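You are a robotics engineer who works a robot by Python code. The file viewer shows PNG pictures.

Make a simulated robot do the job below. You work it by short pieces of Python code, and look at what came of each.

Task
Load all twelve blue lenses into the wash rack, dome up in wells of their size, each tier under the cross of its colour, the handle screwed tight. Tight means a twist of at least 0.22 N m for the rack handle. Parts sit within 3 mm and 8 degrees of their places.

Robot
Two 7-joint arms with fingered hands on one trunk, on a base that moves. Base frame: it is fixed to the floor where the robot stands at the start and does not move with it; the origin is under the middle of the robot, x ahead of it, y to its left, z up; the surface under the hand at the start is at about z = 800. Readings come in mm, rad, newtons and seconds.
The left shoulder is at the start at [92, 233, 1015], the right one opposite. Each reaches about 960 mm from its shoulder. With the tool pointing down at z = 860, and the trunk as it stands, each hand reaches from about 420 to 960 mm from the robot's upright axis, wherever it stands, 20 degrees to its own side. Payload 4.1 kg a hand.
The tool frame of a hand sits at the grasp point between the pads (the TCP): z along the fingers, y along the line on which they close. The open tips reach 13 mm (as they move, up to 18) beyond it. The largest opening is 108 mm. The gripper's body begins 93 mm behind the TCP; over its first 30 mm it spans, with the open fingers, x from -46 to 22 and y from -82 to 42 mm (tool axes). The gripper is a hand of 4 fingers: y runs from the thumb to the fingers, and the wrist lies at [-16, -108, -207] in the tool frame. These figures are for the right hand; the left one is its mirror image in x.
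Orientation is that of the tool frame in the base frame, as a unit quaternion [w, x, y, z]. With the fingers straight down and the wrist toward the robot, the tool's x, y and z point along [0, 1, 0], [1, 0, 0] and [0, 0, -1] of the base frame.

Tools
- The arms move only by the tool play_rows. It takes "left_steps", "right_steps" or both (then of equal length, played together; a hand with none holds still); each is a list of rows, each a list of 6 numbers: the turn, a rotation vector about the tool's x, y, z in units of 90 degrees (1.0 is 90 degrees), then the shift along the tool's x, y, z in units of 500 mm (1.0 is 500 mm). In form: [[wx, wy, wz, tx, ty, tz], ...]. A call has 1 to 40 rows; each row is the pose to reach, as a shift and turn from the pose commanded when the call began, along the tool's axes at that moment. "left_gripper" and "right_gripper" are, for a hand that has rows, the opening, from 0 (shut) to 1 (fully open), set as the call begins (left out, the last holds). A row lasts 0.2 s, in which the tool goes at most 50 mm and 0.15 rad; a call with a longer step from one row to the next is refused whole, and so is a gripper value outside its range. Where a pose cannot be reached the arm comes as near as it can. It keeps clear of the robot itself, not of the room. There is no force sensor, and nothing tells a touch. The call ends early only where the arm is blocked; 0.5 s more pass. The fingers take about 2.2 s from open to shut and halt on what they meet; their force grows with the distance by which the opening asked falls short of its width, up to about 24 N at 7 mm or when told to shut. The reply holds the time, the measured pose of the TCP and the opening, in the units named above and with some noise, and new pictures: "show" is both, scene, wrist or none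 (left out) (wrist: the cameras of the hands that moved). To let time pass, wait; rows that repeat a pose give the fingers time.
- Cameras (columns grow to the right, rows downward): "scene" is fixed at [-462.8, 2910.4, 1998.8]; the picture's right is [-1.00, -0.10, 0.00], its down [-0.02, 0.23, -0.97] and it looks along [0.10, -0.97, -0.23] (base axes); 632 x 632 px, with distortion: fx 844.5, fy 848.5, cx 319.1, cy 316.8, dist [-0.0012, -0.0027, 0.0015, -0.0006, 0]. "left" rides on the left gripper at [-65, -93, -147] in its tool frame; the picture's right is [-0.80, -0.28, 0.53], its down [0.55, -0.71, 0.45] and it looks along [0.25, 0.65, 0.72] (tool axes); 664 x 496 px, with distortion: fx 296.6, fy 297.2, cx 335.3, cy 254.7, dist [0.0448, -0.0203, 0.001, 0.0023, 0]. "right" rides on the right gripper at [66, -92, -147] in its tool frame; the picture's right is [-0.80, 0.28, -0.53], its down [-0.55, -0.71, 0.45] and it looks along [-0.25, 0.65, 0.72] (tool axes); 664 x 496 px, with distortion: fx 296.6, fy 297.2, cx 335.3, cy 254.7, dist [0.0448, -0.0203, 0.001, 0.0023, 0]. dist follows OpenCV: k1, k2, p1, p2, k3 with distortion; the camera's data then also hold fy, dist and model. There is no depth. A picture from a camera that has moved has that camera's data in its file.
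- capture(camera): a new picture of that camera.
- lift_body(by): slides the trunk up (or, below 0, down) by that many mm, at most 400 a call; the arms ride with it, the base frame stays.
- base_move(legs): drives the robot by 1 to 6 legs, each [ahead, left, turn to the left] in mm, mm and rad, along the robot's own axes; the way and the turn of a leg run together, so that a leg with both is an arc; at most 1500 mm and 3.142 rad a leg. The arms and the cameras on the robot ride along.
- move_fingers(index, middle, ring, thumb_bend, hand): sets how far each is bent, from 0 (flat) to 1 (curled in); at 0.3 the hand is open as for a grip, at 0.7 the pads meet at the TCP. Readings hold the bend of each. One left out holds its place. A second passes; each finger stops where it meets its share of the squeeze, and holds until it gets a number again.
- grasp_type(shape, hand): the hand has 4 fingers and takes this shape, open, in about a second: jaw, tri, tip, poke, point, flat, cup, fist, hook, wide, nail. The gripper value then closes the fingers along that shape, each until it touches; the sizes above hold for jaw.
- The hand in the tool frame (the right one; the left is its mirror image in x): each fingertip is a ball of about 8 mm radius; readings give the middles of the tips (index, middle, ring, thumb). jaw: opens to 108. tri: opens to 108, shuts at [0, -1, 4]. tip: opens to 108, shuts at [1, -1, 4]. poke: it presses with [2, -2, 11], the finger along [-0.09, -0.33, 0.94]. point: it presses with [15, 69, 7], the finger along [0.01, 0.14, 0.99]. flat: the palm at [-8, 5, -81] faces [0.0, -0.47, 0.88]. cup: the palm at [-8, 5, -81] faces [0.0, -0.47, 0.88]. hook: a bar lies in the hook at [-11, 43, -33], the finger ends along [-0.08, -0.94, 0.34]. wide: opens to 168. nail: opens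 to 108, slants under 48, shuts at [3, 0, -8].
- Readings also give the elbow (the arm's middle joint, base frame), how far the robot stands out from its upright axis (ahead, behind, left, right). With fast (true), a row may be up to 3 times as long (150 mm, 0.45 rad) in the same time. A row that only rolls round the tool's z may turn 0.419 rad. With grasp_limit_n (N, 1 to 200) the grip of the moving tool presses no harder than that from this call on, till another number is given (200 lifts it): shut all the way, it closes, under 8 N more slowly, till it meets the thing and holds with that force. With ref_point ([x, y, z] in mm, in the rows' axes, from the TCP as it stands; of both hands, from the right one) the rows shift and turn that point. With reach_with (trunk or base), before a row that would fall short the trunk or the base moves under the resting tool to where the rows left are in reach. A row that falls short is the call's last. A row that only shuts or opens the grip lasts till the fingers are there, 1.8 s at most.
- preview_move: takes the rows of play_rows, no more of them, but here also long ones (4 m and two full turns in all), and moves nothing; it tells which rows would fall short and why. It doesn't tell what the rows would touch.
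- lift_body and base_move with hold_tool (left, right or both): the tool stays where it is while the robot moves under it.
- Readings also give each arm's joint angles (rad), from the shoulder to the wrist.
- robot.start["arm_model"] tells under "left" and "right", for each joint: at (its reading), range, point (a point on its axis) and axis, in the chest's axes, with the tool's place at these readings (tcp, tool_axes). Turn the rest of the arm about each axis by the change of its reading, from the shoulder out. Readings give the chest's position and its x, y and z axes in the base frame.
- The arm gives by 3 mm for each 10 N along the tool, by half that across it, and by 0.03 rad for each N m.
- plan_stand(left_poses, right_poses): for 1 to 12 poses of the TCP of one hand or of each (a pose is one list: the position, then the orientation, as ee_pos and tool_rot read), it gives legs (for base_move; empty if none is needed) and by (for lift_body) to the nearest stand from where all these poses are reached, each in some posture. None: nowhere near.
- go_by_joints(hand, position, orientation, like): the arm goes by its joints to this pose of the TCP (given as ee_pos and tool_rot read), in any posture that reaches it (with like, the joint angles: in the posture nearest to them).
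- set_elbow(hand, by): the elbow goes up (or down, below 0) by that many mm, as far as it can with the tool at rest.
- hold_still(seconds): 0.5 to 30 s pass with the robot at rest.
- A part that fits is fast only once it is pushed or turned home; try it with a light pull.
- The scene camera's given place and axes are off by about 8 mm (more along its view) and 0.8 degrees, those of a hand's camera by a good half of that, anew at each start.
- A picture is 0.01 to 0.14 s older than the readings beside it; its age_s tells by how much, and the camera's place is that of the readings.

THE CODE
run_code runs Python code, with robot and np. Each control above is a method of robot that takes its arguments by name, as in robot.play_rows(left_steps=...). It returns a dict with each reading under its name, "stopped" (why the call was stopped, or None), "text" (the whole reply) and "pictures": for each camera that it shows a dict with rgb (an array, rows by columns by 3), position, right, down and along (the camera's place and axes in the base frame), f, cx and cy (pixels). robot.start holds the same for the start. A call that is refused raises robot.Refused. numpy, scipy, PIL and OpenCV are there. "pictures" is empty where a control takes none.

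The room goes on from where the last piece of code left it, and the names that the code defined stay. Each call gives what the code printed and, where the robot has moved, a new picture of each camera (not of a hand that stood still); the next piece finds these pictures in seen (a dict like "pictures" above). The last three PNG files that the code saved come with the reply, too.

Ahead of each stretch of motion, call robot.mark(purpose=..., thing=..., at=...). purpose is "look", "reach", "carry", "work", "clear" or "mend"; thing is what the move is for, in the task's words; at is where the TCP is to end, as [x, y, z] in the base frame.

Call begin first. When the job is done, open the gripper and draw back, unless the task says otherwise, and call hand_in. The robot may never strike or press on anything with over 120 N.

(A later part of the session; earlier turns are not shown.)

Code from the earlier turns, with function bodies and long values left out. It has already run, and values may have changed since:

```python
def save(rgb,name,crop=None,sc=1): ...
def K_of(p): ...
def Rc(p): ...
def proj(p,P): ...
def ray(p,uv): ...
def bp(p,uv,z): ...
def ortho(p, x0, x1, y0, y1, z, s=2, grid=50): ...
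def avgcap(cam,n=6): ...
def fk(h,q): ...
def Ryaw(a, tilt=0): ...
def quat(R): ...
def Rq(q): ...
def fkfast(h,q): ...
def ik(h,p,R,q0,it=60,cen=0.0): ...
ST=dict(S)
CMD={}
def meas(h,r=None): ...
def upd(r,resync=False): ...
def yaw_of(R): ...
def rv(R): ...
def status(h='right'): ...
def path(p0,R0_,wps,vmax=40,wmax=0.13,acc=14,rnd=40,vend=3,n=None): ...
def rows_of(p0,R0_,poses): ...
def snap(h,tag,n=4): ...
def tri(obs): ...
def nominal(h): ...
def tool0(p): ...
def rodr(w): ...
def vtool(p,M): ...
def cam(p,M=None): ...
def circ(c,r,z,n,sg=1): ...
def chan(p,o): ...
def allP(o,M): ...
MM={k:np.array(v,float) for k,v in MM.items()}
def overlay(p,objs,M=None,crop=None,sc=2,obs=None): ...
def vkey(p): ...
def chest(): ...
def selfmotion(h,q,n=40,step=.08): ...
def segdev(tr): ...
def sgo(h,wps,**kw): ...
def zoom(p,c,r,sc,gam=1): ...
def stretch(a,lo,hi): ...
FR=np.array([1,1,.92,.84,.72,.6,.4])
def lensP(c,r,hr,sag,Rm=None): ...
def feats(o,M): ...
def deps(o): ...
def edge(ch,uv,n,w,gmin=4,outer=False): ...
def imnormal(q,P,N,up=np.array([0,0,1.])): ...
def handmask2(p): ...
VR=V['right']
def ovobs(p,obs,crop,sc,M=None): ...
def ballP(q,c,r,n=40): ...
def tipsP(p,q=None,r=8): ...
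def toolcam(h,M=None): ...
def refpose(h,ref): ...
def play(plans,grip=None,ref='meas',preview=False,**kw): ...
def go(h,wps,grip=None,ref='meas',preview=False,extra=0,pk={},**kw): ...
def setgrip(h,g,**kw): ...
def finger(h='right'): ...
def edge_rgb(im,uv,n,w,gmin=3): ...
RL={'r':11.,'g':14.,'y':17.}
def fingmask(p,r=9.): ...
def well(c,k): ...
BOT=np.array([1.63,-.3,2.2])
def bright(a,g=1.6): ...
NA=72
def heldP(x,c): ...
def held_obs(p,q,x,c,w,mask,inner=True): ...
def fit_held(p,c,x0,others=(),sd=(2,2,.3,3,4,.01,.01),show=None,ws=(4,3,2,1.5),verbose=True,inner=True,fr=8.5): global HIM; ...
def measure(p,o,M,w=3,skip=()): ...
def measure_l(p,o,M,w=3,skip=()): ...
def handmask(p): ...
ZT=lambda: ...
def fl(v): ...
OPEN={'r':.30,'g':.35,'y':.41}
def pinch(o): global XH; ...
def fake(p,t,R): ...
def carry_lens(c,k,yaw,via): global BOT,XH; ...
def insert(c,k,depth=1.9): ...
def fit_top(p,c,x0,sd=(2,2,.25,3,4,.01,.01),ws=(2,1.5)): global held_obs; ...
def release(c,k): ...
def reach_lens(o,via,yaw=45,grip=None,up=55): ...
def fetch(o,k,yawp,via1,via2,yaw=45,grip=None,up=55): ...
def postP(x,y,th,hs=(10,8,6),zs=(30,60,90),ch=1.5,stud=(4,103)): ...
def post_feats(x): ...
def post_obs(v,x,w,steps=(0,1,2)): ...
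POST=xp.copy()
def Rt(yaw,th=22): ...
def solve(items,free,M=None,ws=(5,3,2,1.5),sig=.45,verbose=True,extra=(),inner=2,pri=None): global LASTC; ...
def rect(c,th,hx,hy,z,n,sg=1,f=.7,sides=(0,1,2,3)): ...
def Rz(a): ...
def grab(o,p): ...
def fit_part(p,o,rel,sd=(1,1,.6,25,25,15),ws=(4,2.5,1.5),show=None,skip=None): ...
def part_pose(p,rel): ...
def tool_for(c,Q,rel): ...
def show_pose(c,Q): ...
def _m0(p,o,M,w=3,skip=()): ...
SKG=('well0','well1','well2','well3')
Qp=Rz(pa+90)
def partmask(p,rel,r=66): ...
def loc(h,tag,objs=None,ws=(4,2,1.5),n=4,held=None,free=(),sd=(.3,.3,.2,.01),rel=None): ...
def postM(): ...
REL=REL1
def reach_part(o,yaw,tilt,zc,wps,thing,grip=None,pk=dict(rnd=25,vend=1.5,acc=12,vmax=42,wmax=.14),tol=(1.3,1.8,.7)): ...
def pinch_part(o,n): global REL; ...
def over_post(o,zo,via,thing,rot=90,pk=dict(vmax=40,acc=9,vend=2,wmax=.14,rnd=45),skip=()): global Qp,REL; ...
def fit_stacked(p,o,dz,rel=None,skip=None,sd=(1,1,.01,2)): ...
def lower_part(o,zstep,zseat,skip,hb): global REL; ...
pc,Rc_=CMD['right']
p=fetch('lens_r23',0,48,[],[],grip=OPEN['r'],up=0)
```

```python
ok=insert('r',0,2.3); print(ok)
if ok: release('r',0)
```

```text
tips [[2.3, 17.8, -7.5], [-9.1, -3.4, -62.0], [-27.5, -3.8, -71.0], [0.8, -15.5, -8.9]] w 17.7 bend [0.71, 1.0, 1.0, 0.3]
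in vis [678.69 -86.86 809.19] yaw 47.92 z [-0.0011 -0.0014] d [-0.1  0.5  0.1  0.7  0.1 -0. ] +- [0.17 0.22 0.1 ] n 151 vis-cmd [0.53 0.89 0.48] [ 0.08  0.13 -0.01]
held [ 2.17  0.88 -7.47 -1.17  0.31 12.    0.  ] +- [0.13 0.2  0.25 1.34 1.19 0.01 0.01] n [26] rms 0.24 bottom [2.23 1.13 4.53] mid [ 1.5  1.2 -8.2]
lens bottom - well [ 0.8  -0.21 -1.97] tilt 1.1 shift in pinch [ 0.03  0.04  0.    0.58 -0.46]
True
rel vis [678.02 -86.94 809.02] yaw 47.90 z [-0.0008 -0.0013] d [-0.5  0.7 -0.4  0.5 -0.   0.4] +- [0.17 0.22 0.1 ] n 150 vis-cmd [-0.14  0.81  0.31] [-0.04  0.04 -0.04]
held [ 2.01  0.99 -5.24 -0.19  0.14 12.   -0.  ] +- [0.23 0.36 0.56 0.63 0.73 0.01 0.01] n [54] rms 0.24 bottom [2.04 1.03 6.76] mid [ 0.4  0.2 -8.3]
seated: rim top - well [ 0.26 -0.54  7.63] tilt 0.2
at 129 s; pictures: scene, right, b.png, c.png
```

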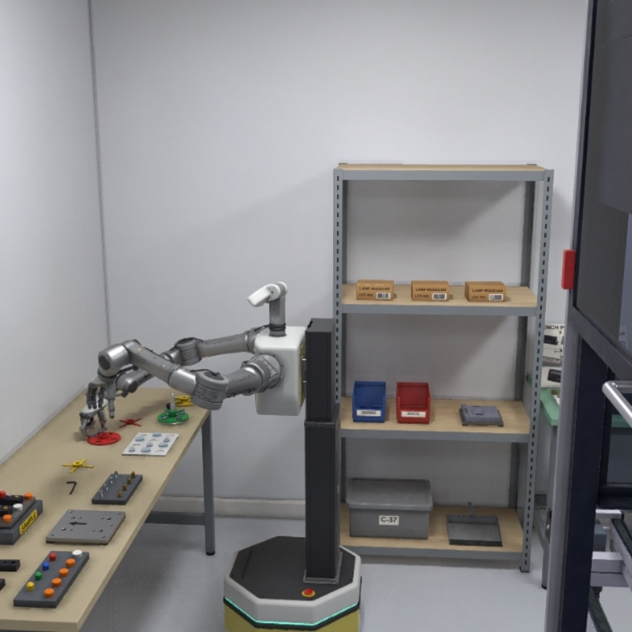

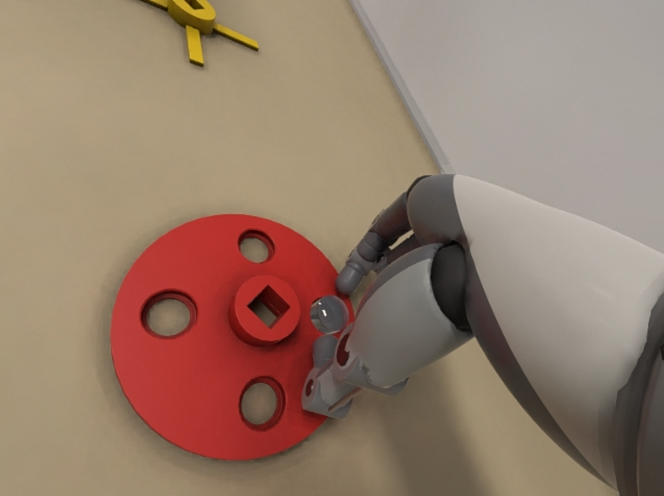

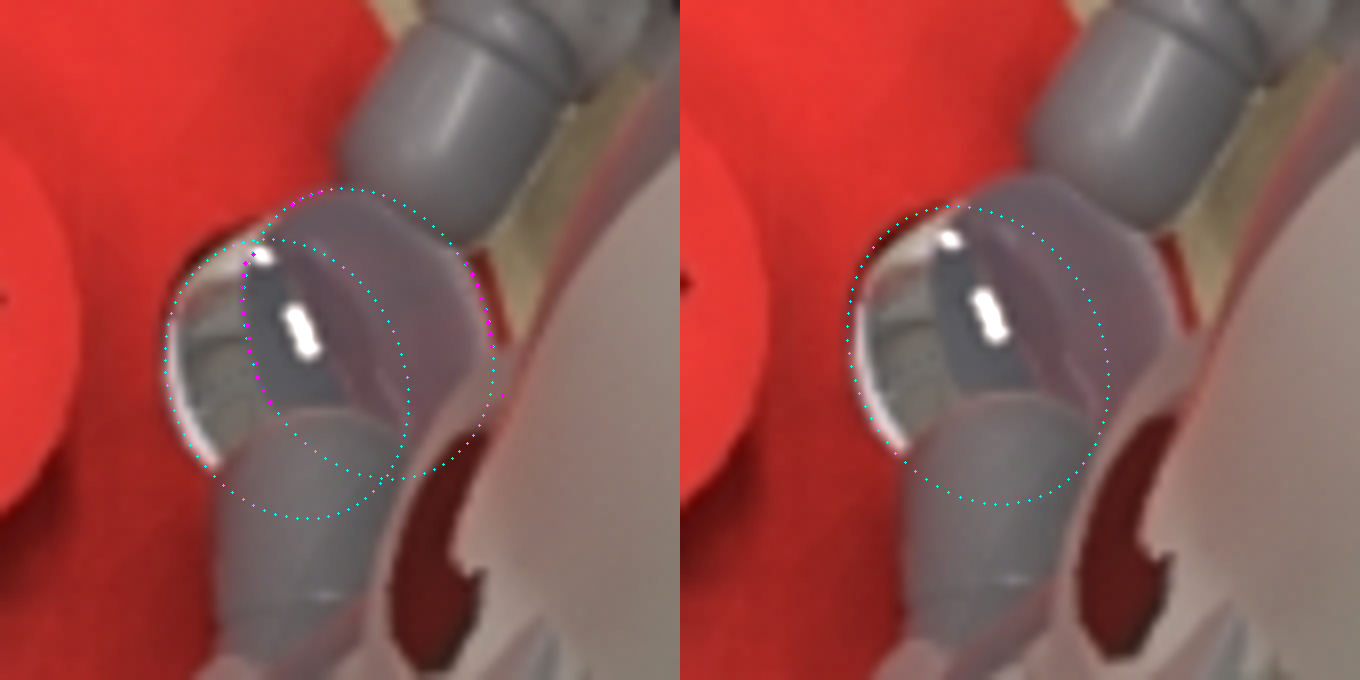

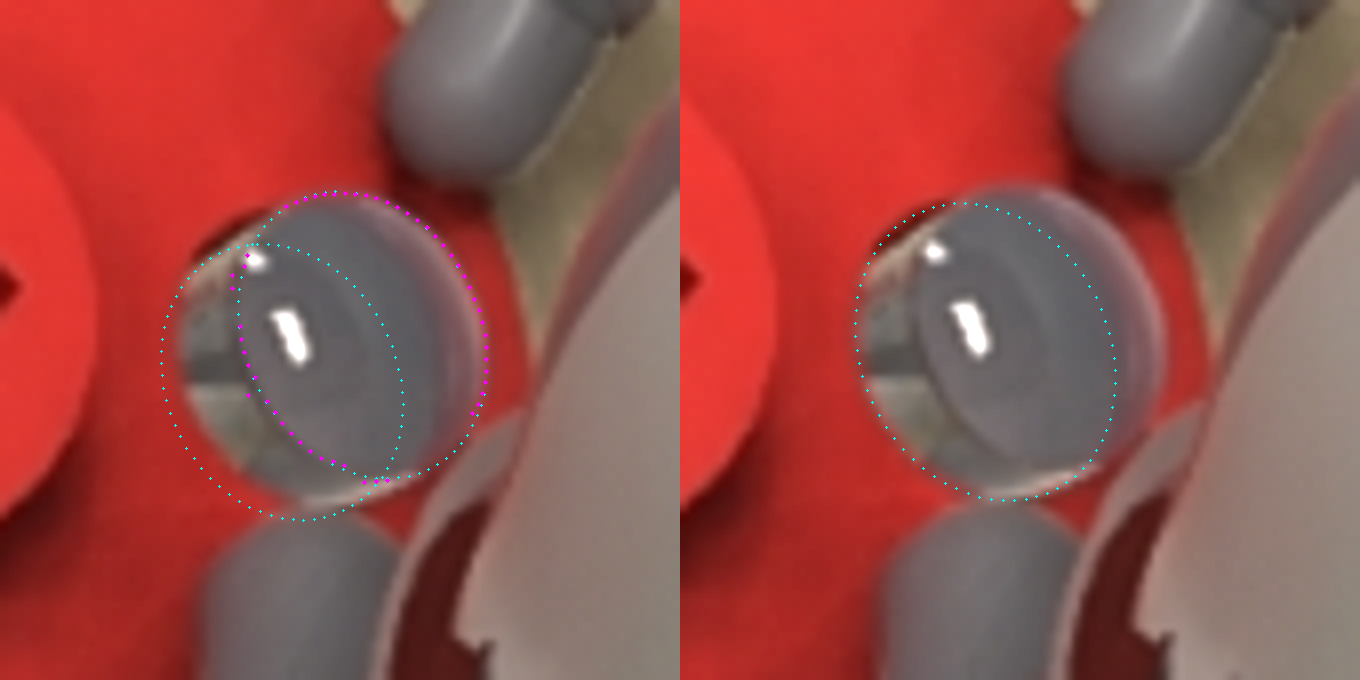

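```python
def cycle(o,k,yawp,via1=[],via2=[],**kw):
    c=o[5]; p=fetch(o,k,yawp,via1,via2,**kw); t,R=vtool(p,MM); e=t+R@BOT-well(c,k); w=ST['right_grip_width']
    if np.linalg.norm(e[:2])>3.5 or max(abs(XH[3:5]))>4 or e[2]<0 or w<2*RL[c]-8: print('HOLD',e,XH); return
    ok=insert(c,k,2.3); print(ok)
    if ok: release(c,k)
cycle('lens_r11',2,52)
```

```text
pre vis [437.46 -11.58 808.01] yaw 44.95 z [-0.0039  0.0005] d [ 1.1 -0.3  0.5 -0.3 -0.2 -0. ] +- [0.04 0.03 0.07] n 246 vis-cmd [-0.86 -0.36 -0.67]
err tool [-0.35  0.86  0.03] elbow [366.2, -444.9, 1021.7] [ 1.24  0.42 -1.45  1.99  0.64 -1.18  1.17]
tips [[1.8, 16.1, -8.5], [-8.8, -4.5, -57.1], [-27.8, -8.5, -65.2], [0.8, -17.0, -8.7]] w 17.6 bend [0.71, 0.97, 0.98, 0.3]
pinch vis [437.59 -11.7  808.31] yaw 44.96 z [-0.0036  0.0005] d [ 1.1 -0.3  0.6 -0.3 -0.5  0.2] +- [0.04 0.03 0.07] n 233 vis-cmd [-0.73 -0.48 -0.36]
expected in hand [ 1.74  1.24 -7.63  0.    0.   12.    0.  ]
tips [[1.8, 16.1, -8.5], [-10.0, -2.9, -62.7], [-27.2, -3.5, -71.4], [0.8, -17.0, -8.7]] w 17.1 bend [0.71, 1.0, 1.0, 0.3]
near vis [594.54 -69.19 813.85] yaw 52.03 z [ 0.0004 -0.0017] d [-0.7  0.4 -0.6  0.3 -0.1  1.3] +- [0.04 0.05 0.1 ] n 217 vis-cmd [-0.72 -0.09 -0.34] [-0.13 -0.08 -0.07]
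held [ 2.02 -0.32 -7.78 -2.08  1.54 12.    0.  ] +- [0.12 0.18 0.24 0.88 0.66 0.01 0.01] n [45] rms 0.30 bottom [2.34 0.12 4.2 ] mid [ 1.3 -0.4 -8.6]
lens bottom - well [-1.01 -0.36  3.02] elbow [373.9, -464.2, 1059.8]
tips [[1.8, 16.1, -8.5], [-10.0, -2.9, -62.7], [-27.2, -3.5, -71.4], [0.8, -17.0, -8.7]] w 17.7 bend [0.71, 1.0, 1.0, 0.29]
in vis [596.05 -68.54 809.28] yaw 52.00 z [-0.0005 -0.0021] d [-0.8  1.2 -0.5  1.  -0.9  1.8] +- [0.04 0.05 0.09] n 217 vis-cmd [-0.22  0.2   0.41] [-0.    0.01 -0.09]
held [ 1.87 -0.21 -7.78 -2.22  0.99 12.    0.  ] +- [0.13 0.21 0.25 1.31 1.15 0.01 0.01] n [24] rms 0.13 bottom [2.08 0.26 4.21] mid [ 1.3 -0.4 -8.6]
lens bottom - well [ 0.78  0.17 -1.56] tilt 2.3 shift in pinch [-0.15  0.11  0.   -0.14 -0.55]
True
rel vis [596.06 -68.5  809.52] yaw 52.01 z [ 0.0003 -0.002 ] d [-0.8  1.2 -0.5  1.3 -0.6  1.8] +- [0.03 0.05 0.1 ] n 210 vis-cmd [-0.2   0.24  0.65] [ 0.06  0.05 -0.04]
held [ 1.96 -0.55 -4.87 -0.56 -0.86 12.   -0.  ] +- [0.24 0.37 0.58 0.72 0.82 0.01 0.01] n [54] rms 0.32 bottom [ 1.78 -0.43  7.13] mid [ 0.4  0.5 -9.3]
seated: rim top - well [ 0.32 -0.56  7.77] tilt 1.1
at 138 s; pictures: scene, right, a.png, b.png, c.png
```

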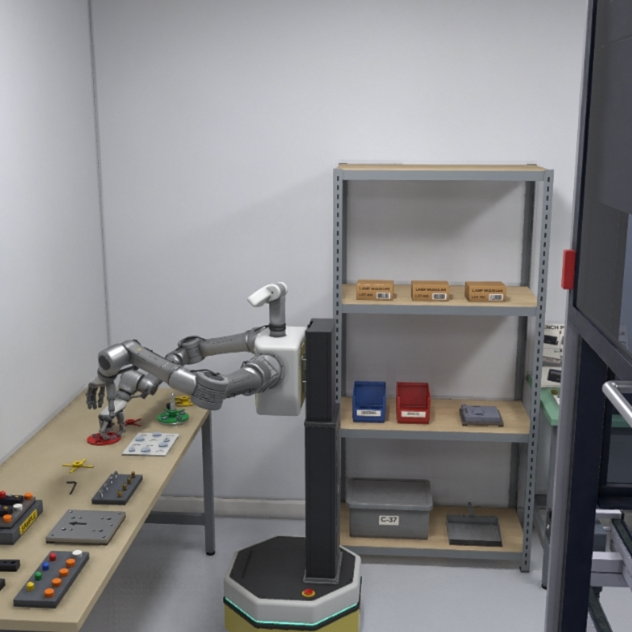

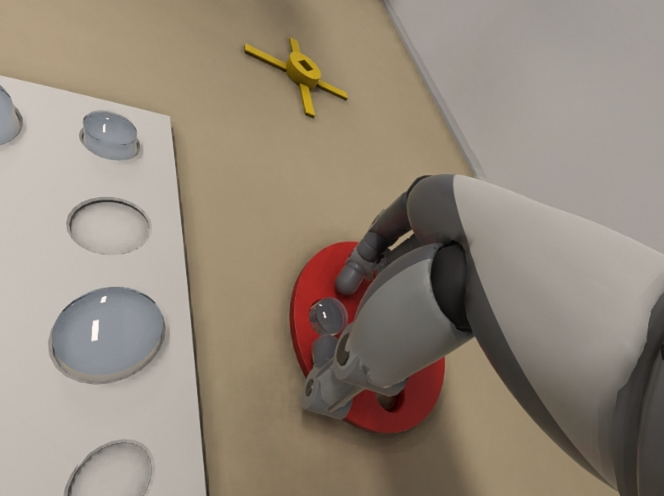

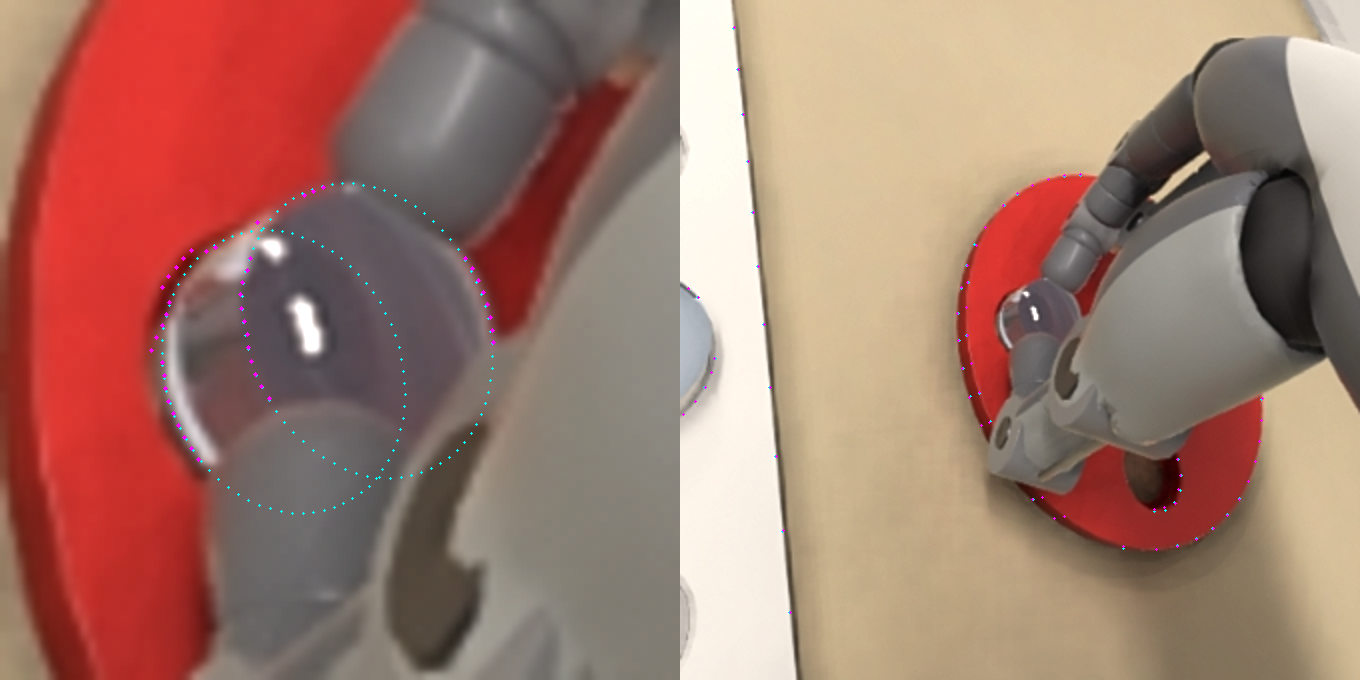

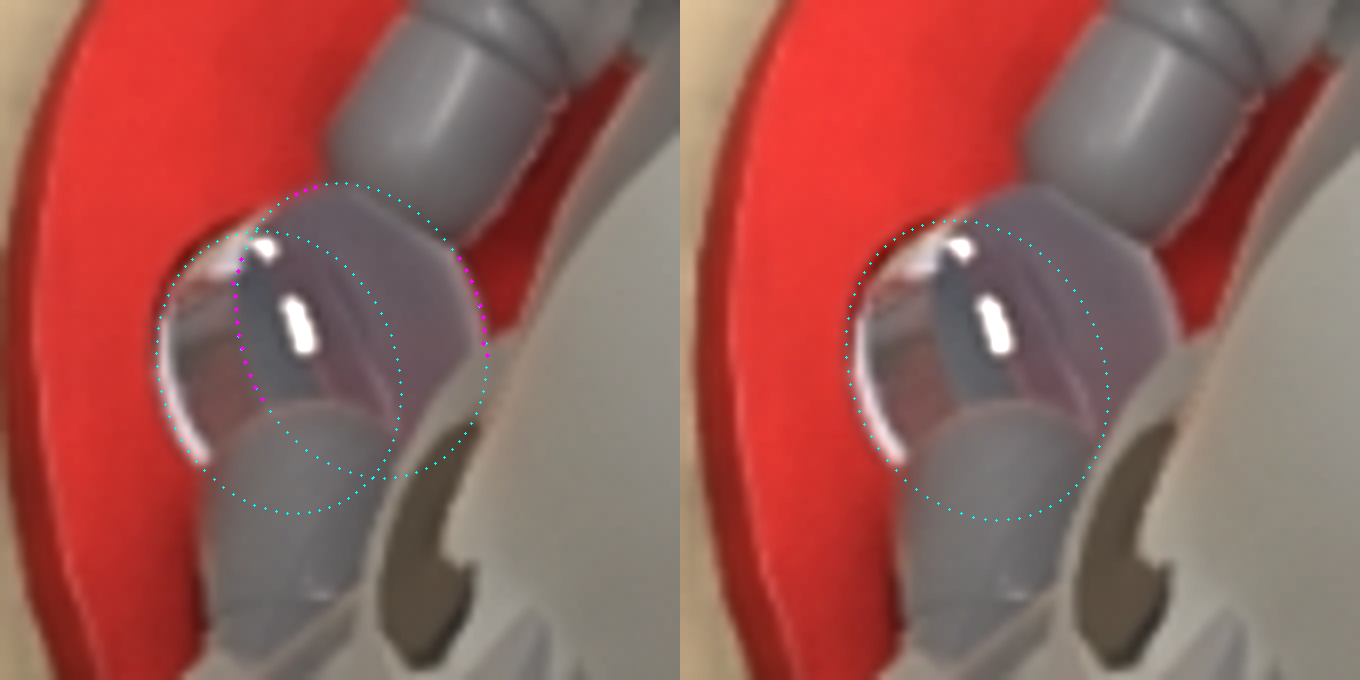

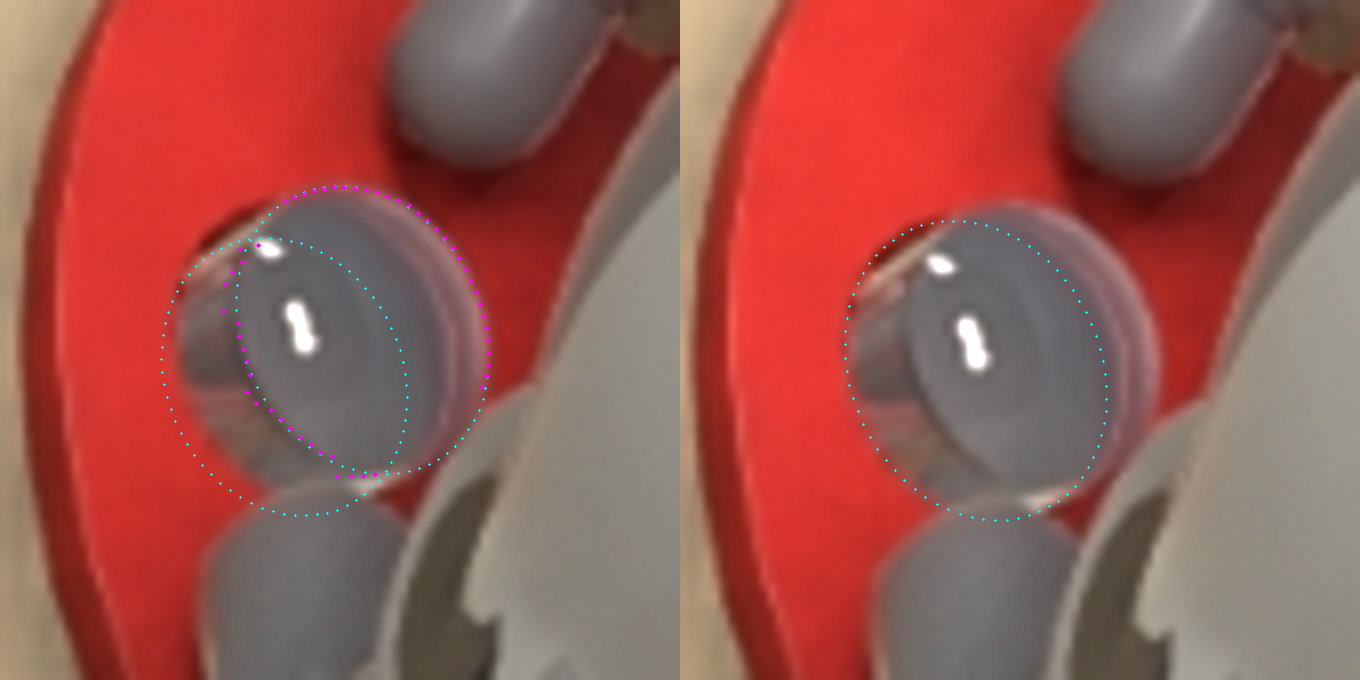

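```python
cycle('lens_r20',1,2,yaw=35)
```

```text
pre vis [487.99  41.17 808.13] yaw 35.29 z [-0.002   0.0011] d [ 0.   0.4  0.1  1.  -0.9 -0.4] +- [0.05 0.04 0.08] n 181 vis-cmd [-1.36 -0.05 -0.54]
err tool [-0.74  1.14  0.16] elbow [370.4, -376.4, 1030.8] [ 1.31  0.26 -1.44  1.73  0.67 -1.19  1.26]
tips [[1.9, 16.7, -7.3], [-8.8, -4.3, -56.2], [-27.4, -7.7, -65.3], [1.4, -16.9, -8.8]] w 18.9 bend [0.71, 0.96, 0.98, 0.3]
pinch vis [488.15  40.79 808.03] yaw 35.25 z [-0.0019  0.001 ] d [ 0.   0.3  0.2  1.1 -0.9  0.1] +- [0.05 0.04 0.08] n 178 vis-cmd [-1.19 -0.43 -0.65]
expected in hand [ 1.58  1.62 -7.91  0.    0.   12.    0.  ]
tips [[1.9, 16.7, -7.3], [-8.9, -3.1, -63.3], [-27.0, -4.3, -71.2], [1.4, -16.9, -8.8]] w 17.7 bend [0.71, 1.0, 1.0, 0.3]
near vis [641.98 -35.77 812.9 ] yaw 2.11 z [-0.0024  0.0015] d [-0.1  1.2  0.6  0.8  0.   0.1] +- [0.14 0.15 0.1 ] n 75 vis-cmd [-1.51  0.77 -1.01] [-0.18  0.03  0.09]
held [ 2.11  0.33 -8.1  -2.87  4.85 12.    0.  ] +- [0.11 0.19 0.24 0.84 0.54 0.01 0.01] n [45] rms 0.27 bottom [3.13 0.93 3.84] mid [ 1.6 -0.1 -8. ]
lens bottom - well [-0.98  1.67  2.44] elbow [374.6, -362.4, 1043.6]
HOLD [-0.97567104  1.67158619  2.44072039] [ 2.11367024  0.32510409 -8.10183932 -2.87271631  4.853906   12.00113425  0.00264401]
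at 145 s; pictures: scene, right, a.png
```

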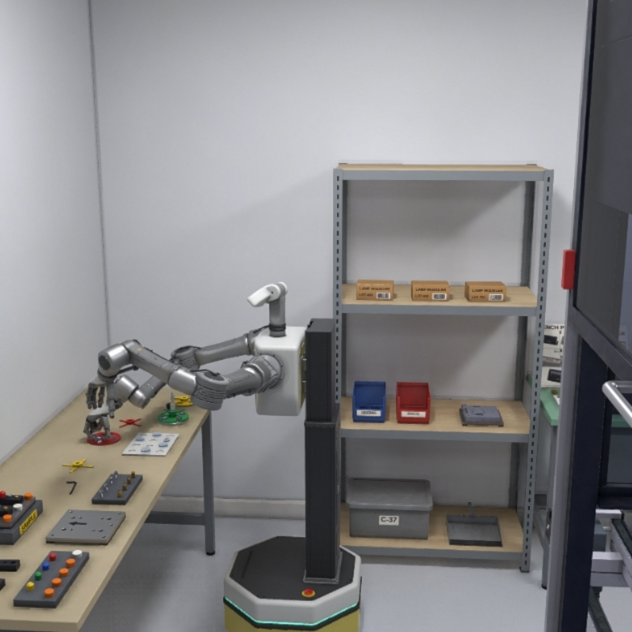

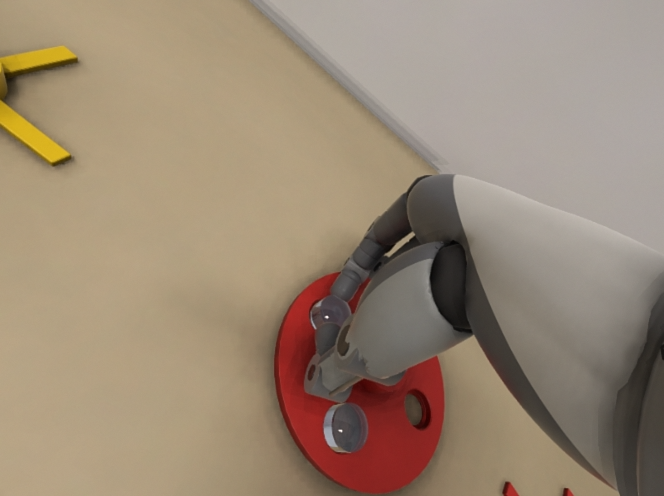

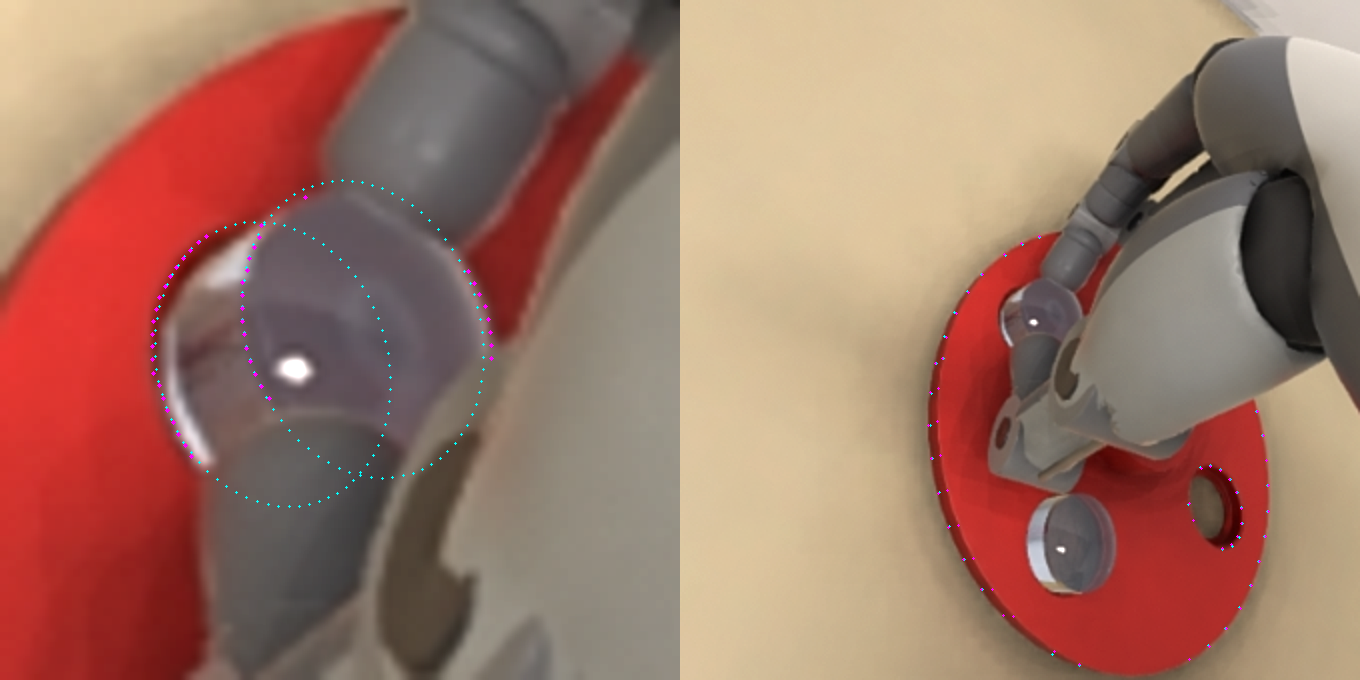

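```python
def _ho(p,q,x,c,w,mask,inner=True):
    P,N,up=heldP(x,c); nj=len(FR); U=proj(q,P).reshape(NA,nj,2); uv1,n1=imnormal(q,P[1::nj],N,up); out=[]; im0=p['rgb'].astype(np.float32)
    im=np.dstack([im0[...,0]*.7,im0[...,2]*.7,(im0[...,2]-im0[...,0])*1.5,im0[...,1]-im0[...,0]])
    for i in range(NA):
        j=np.argmax(U[i]@n1[i]); cand=[j]
        if inner and j==0 and (U[i,0]-U[i,1])@n1[i]>5: cand.append(1)
        for j in cand:
            uv=U[i,j]
            if mask(uv): continue
            if j==0: e=edge(im0[...,2],uv,n1[i],w,5)
            else: e=edge_rgb(im[...,:3] if len(cand)==1 else im[...,[0,2,3]],uv,n1[i],w if j==cand[0] else min(w,2.5),2.5)
            if e is not None: out.append((i*nj+j,*e,*n1[i]))
    return np.array(out).reshape(-1,5)
held_obs=_ho
p=VR[-1]; XH,BOT,up=fit_held(p,'r',[2.2,.6,-7.91,0,0,12,0],sd=(2,2,.25,3,4,.01,.01),ws=(3,2,1.5),show='a.png'); t,R=vtool(p,MM); print(np.round(t+R@BOT-well('r',1),2))
if max(abs(XH[3:5]))<3:
    ok=insert('r',1,2.3); print(ok)
    if ok: release('r',1)
```

```text
held [ 1.61  0.15 -8.01 -0.1   0.05 12.    0.  ] +- [0.11 0.18 0.24 0.8  0.53 0.01 0.01] n [45] rms 0.12 bottom [1.62 0.17 3.99] mid [ 1.6 -0.1 -8. ]
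[-1.67  0.13  2.29]
tips [[1.9, 16.7, -7.3], [-8.9, -3.1, -63.3], [-27.0, -4.3, -71.2], [1.4, -16.9, -8.8]] w 17.8 bend [0.71, 1.0, 1.0, 0.3]
in vis [644.82 -35.67 809.18] yaw 2.13 z [-0.0023  0.001 ] d [-0.7  0.8  0.3  0.7 -0.1 -0.1] +- [0.16 0.16 0.12] n 67 vis-cmd [-0.36  1.02 -0.15] [0.21 0.28 0.05]
held [ 1.56  0.21 -8.02  0.42 -1.32 12.    0.  ] +- [0.13 0.2  0.25 1.32 1.21 0.01 0.01] n [27] rms 0.27 bottom [1.28 0.12 3.98] mid [ 1.6 -0.1 -8. ]
lens bottom - well [ 0.96 -0.39 -1.43] tilt 1.4 shift in pinch [-0.05  0.06 -0.01  0.52 -1.37]
True
rel vis [644.95 -35.47 809.28] yaw 2.15 z [-0.0021  0.001 ] d [-0.6  0.9  0.2  0.6 -0.1  0.1] +- [0.16 0.16 0.12] n 67 vis-cmd [-0.22  1.22 -0.05] [ 0.08  0.15 -0.01]
held [ 1.76 -0.72 -5.81 -0.05 -0.91 12.   -0.  ] +- [0.24 0.37 0.58 0.71 0.8  0.01 0.01] n [51] rms 0.30 bottom [ 1.57 -0.71  6.18] mid [ 0.6  0.3 -8.1]
seated: rim top - well [0.17 0.1  8.47] tilt 0.9
at 147 s; pictures: scene, right, a.png, b.png, c.png
```

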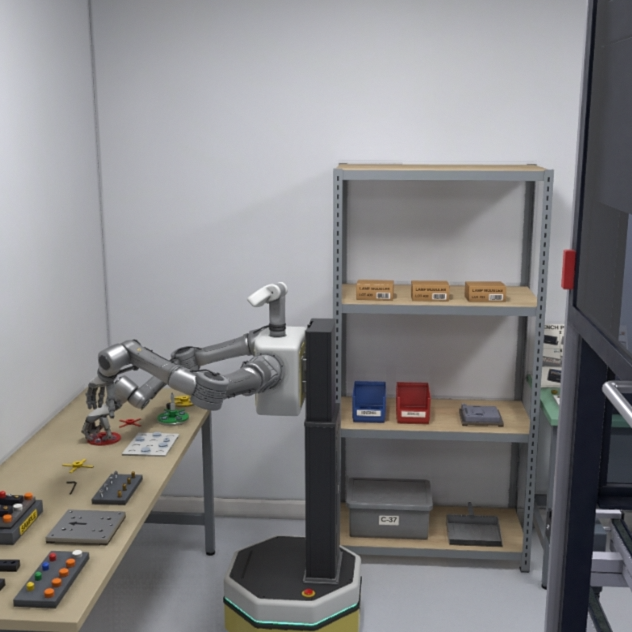

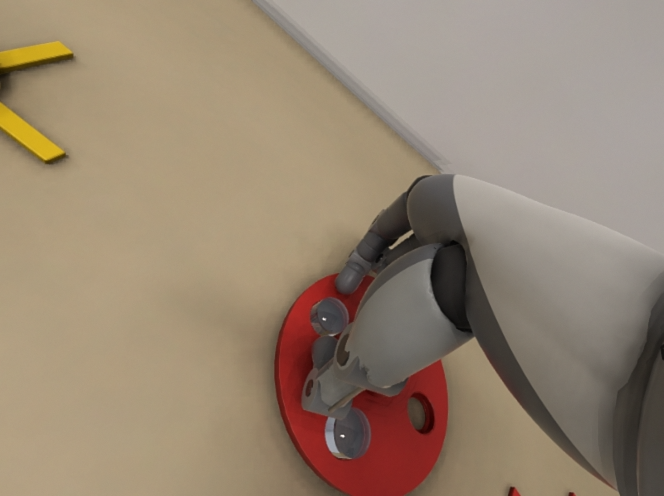

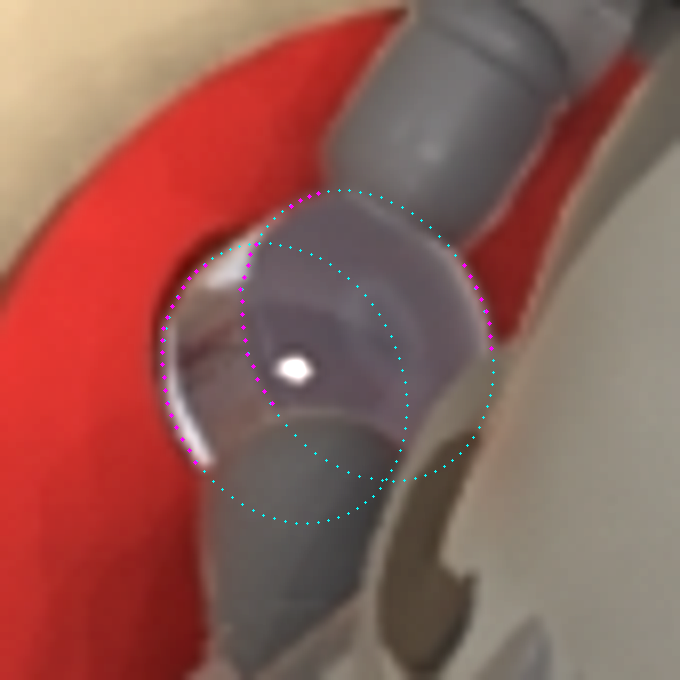

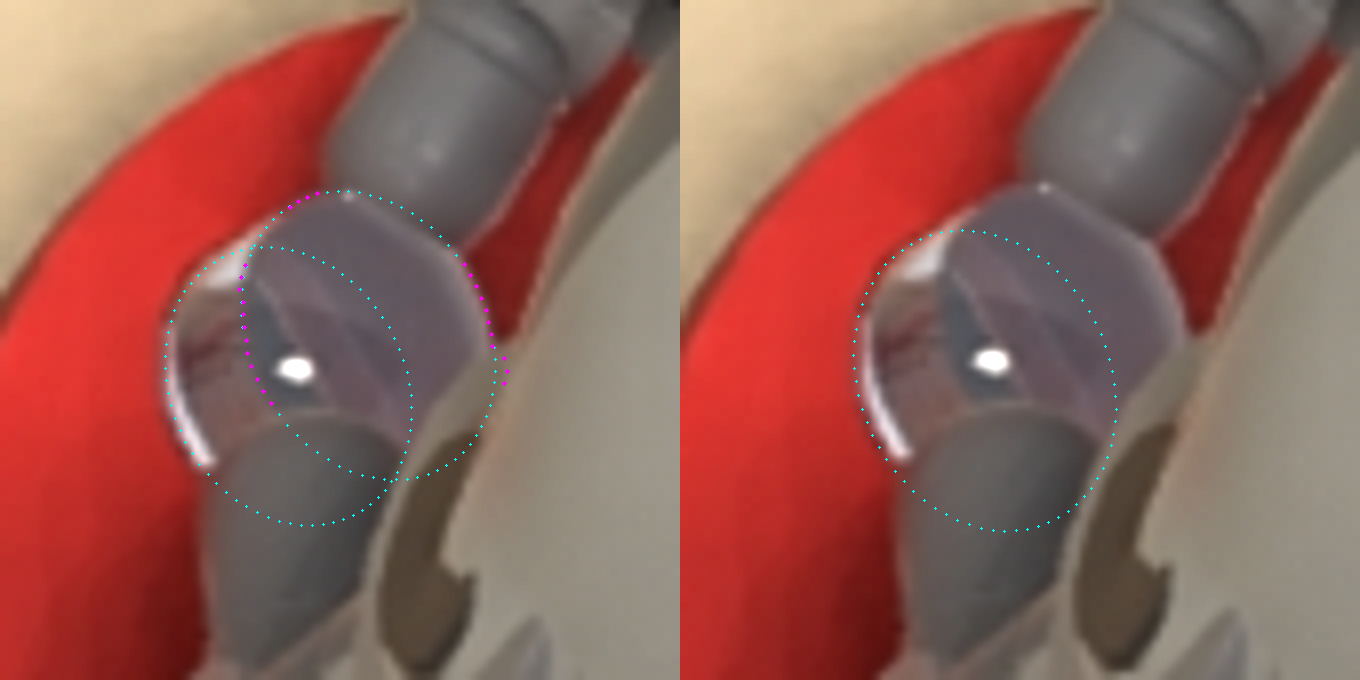

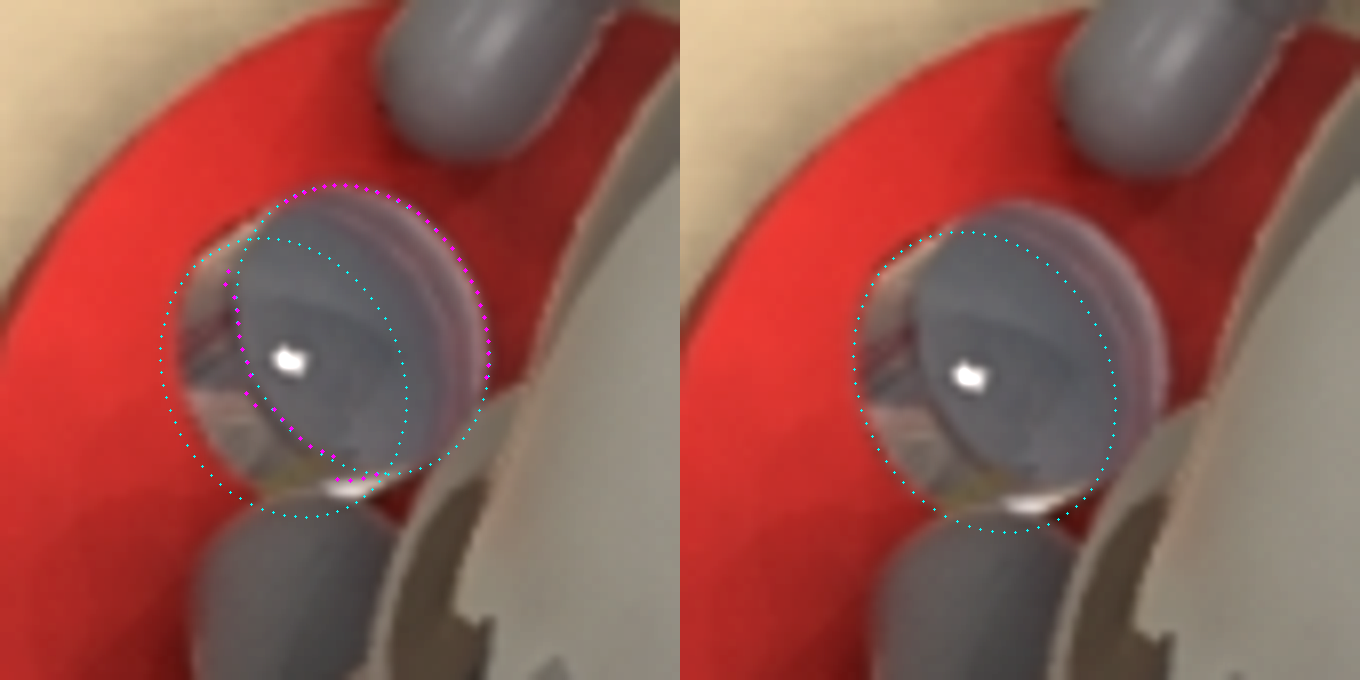

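```python
def insert(c,k,depth=1.9,bias=np.array([-.45,0,0])):
    p=VR[-1]; t,R=vtool(p,MM); W=well(c,k); tp=W-R@BOT+bias
    play({'right':[(tp+[0,0,1.2],R),(tp+[0,0,-.3],R),(tp+[0,0,-depth],R)]},ref='vis'); finger()
    p=loc('right','in',held=RL[c],free=['tier_'+c]); W=well(c,k); t,R=vtool(p,MM)
    x,bot,up=fit_top(p,c,XH); e=t+R@bot-W; tilt=np.degrees(np.arccos((R@up)[2])); print('lens bottom - well',np.round(e,2),'tilt %.1f'%tilt,'shift in pinch',np.round(x-XH,2)[:5])
    save(np.hstack([HIM,bright(overlay(p,[circ(W,RL[c]+.7,W[2],72)[0]],crop=(288,272,373,357),sc=8),1.4)]),'b.png')
    return e[2]<-1.0 and np.linalg.norm(e[:2])<1.3 and tilt<3.5
cycle('lens_r02',3,4,yaw=25)
```

```text
pre vis [387.31 -64.73 809.45] yaw 25.05 z [-0.0002 -0.0007] d [ 0.1 -0.1 -0.6 -0.6  0.2  0.7] +- [0.1  0.06 0.12] n 195 vis-cmd [ 0.93 -0.48  0.78]
err tool [ 0.83 -0.64  1.48] elbow [358.4, -460.2, 1009.5] [ 1.21  0.46 -1.51  2.22  0.5  -1.52  1.6 ]
pre2 vis [386.15 -63.96 808.68] yaw 25.02 z [ 0.0001 -0.0009] d [ 0.7 -0.9  0.1 -0.  -0.3  0.8] +- [0.1  0.06 0.12] n 195 vis-cmd [ 0.7  -0.2   1.48]
err tool [-0.35  0.09  0.71]
tips [[1.6, 16.4, -7.2], [-8.5, -4.3, -57.9], [-27.1, -6.5, -66.0], [1.2, -17.1, -9.0]] w 17.2 bend [0.71, 0.97, 0.99, 0.3]
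pinch vis [386.23 -64.1  808.59] yaw 25.01 z [ 0.     -0.0011] d [ 0.7 -0.9  0.1 -0.1 -0.2  0.6] +- [0.1  0.07 0.12] n 185 vis-cmd [ 0.79 -0.34  1.39]
expected in hand [ 1.7   0.47 -7.35  0.    0.   12.    0.  ]
tips [[2.4, 14.8, -7.3], [-8.9, -3.0, -63.1], [-27.1, -5.6, -71.1], [1.2, -17.1, -9.0]] w 17.7 bend [0.71, 1.0, 1.0, 0.3]
near vis [ 625.85 -117.84  814.93] yaw 4.12 z [-0.0026 -0.0016] d [-0.3  0.6  0.5 -0.3  0.7 -0.1] +- [0.13 0.18 0.11] n 110 vis-cmd [-0.58  1.27  0.46] [-0.08 -0.6   0.  ]
held [ 1.69 -0.31 -7.47 -1.51  0.02 12.    0.  ] +- [0.11 0.18 0.24 0.82 0.53 0.01 0.01] n [44] rms 0.16 bottom [1.69 0.   4.53] mid [ 1.8 -1.2 -8.2]
lens bottom - well [-1.08  1.31  3.77] elbow [367.7, -451.9, 1037.7]
tips [[2.4, 14.8, -7.3], [-8.9, -3.0, -63.1], [-27.1, -5.6, -71.1], [1.2, -17.1, -9.0]] w 17.6 bend [0.71, 1.0, 1.0, 0.3]
in vis [ 626.41 -119.25  808.72] yaw 4.07 z [-0.0032 -0.0003] d [ 0.5  0.1 -0.3 -0.3  0.7  0. ] +- [0.13 0.18 0.11] n 106 vis-cmd [-0.67  1.15  0.33] [-0.15 -0.05 -0.04]
held [ 1.69 -0.2  -7.46 -2.14 -0.13 12.    0.  ] +- [0.13 0.21 0.25 1.49 1.26 0.01 0.01] n [23] rms 0.08 bottom [1.66 0.25 4.53] mid [ 1.8 -1.2 -8.2]
lens bottom - well [-0.1  -0.07 -2.43] tilt 2.0 shift in pinch [-0.    0.12  0.   -0.62 -0.15]
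True
rel vis [ 626.4  -119.42  808.89] yaw 4.08 z [-0.003  -0.0005] d [ 0.4 -0.  -0.3 -0.3  0.6  0.1] +- [0.13 0.18 0.1 ] n 108 vis-cmd [-0.68  0.99  0.5 ] [-0.08 -0.03 -0.04]
held [ 1.5  -0.05 -4.82 -0.59 -4.34 12.   -0.  ] +- [0.24 0.37 0.59 0.75 0.82 0.01 0.01] n [52] rms 0.29 bottom [0.59 0.07 7.15] mid [ 0.5  0.7 -8.6]
seated: rim top - well [-0.26 -0.38  7.08] tilt 4.4
at 158 s; pictures: scene, right, a.png, b.png, c.png
```

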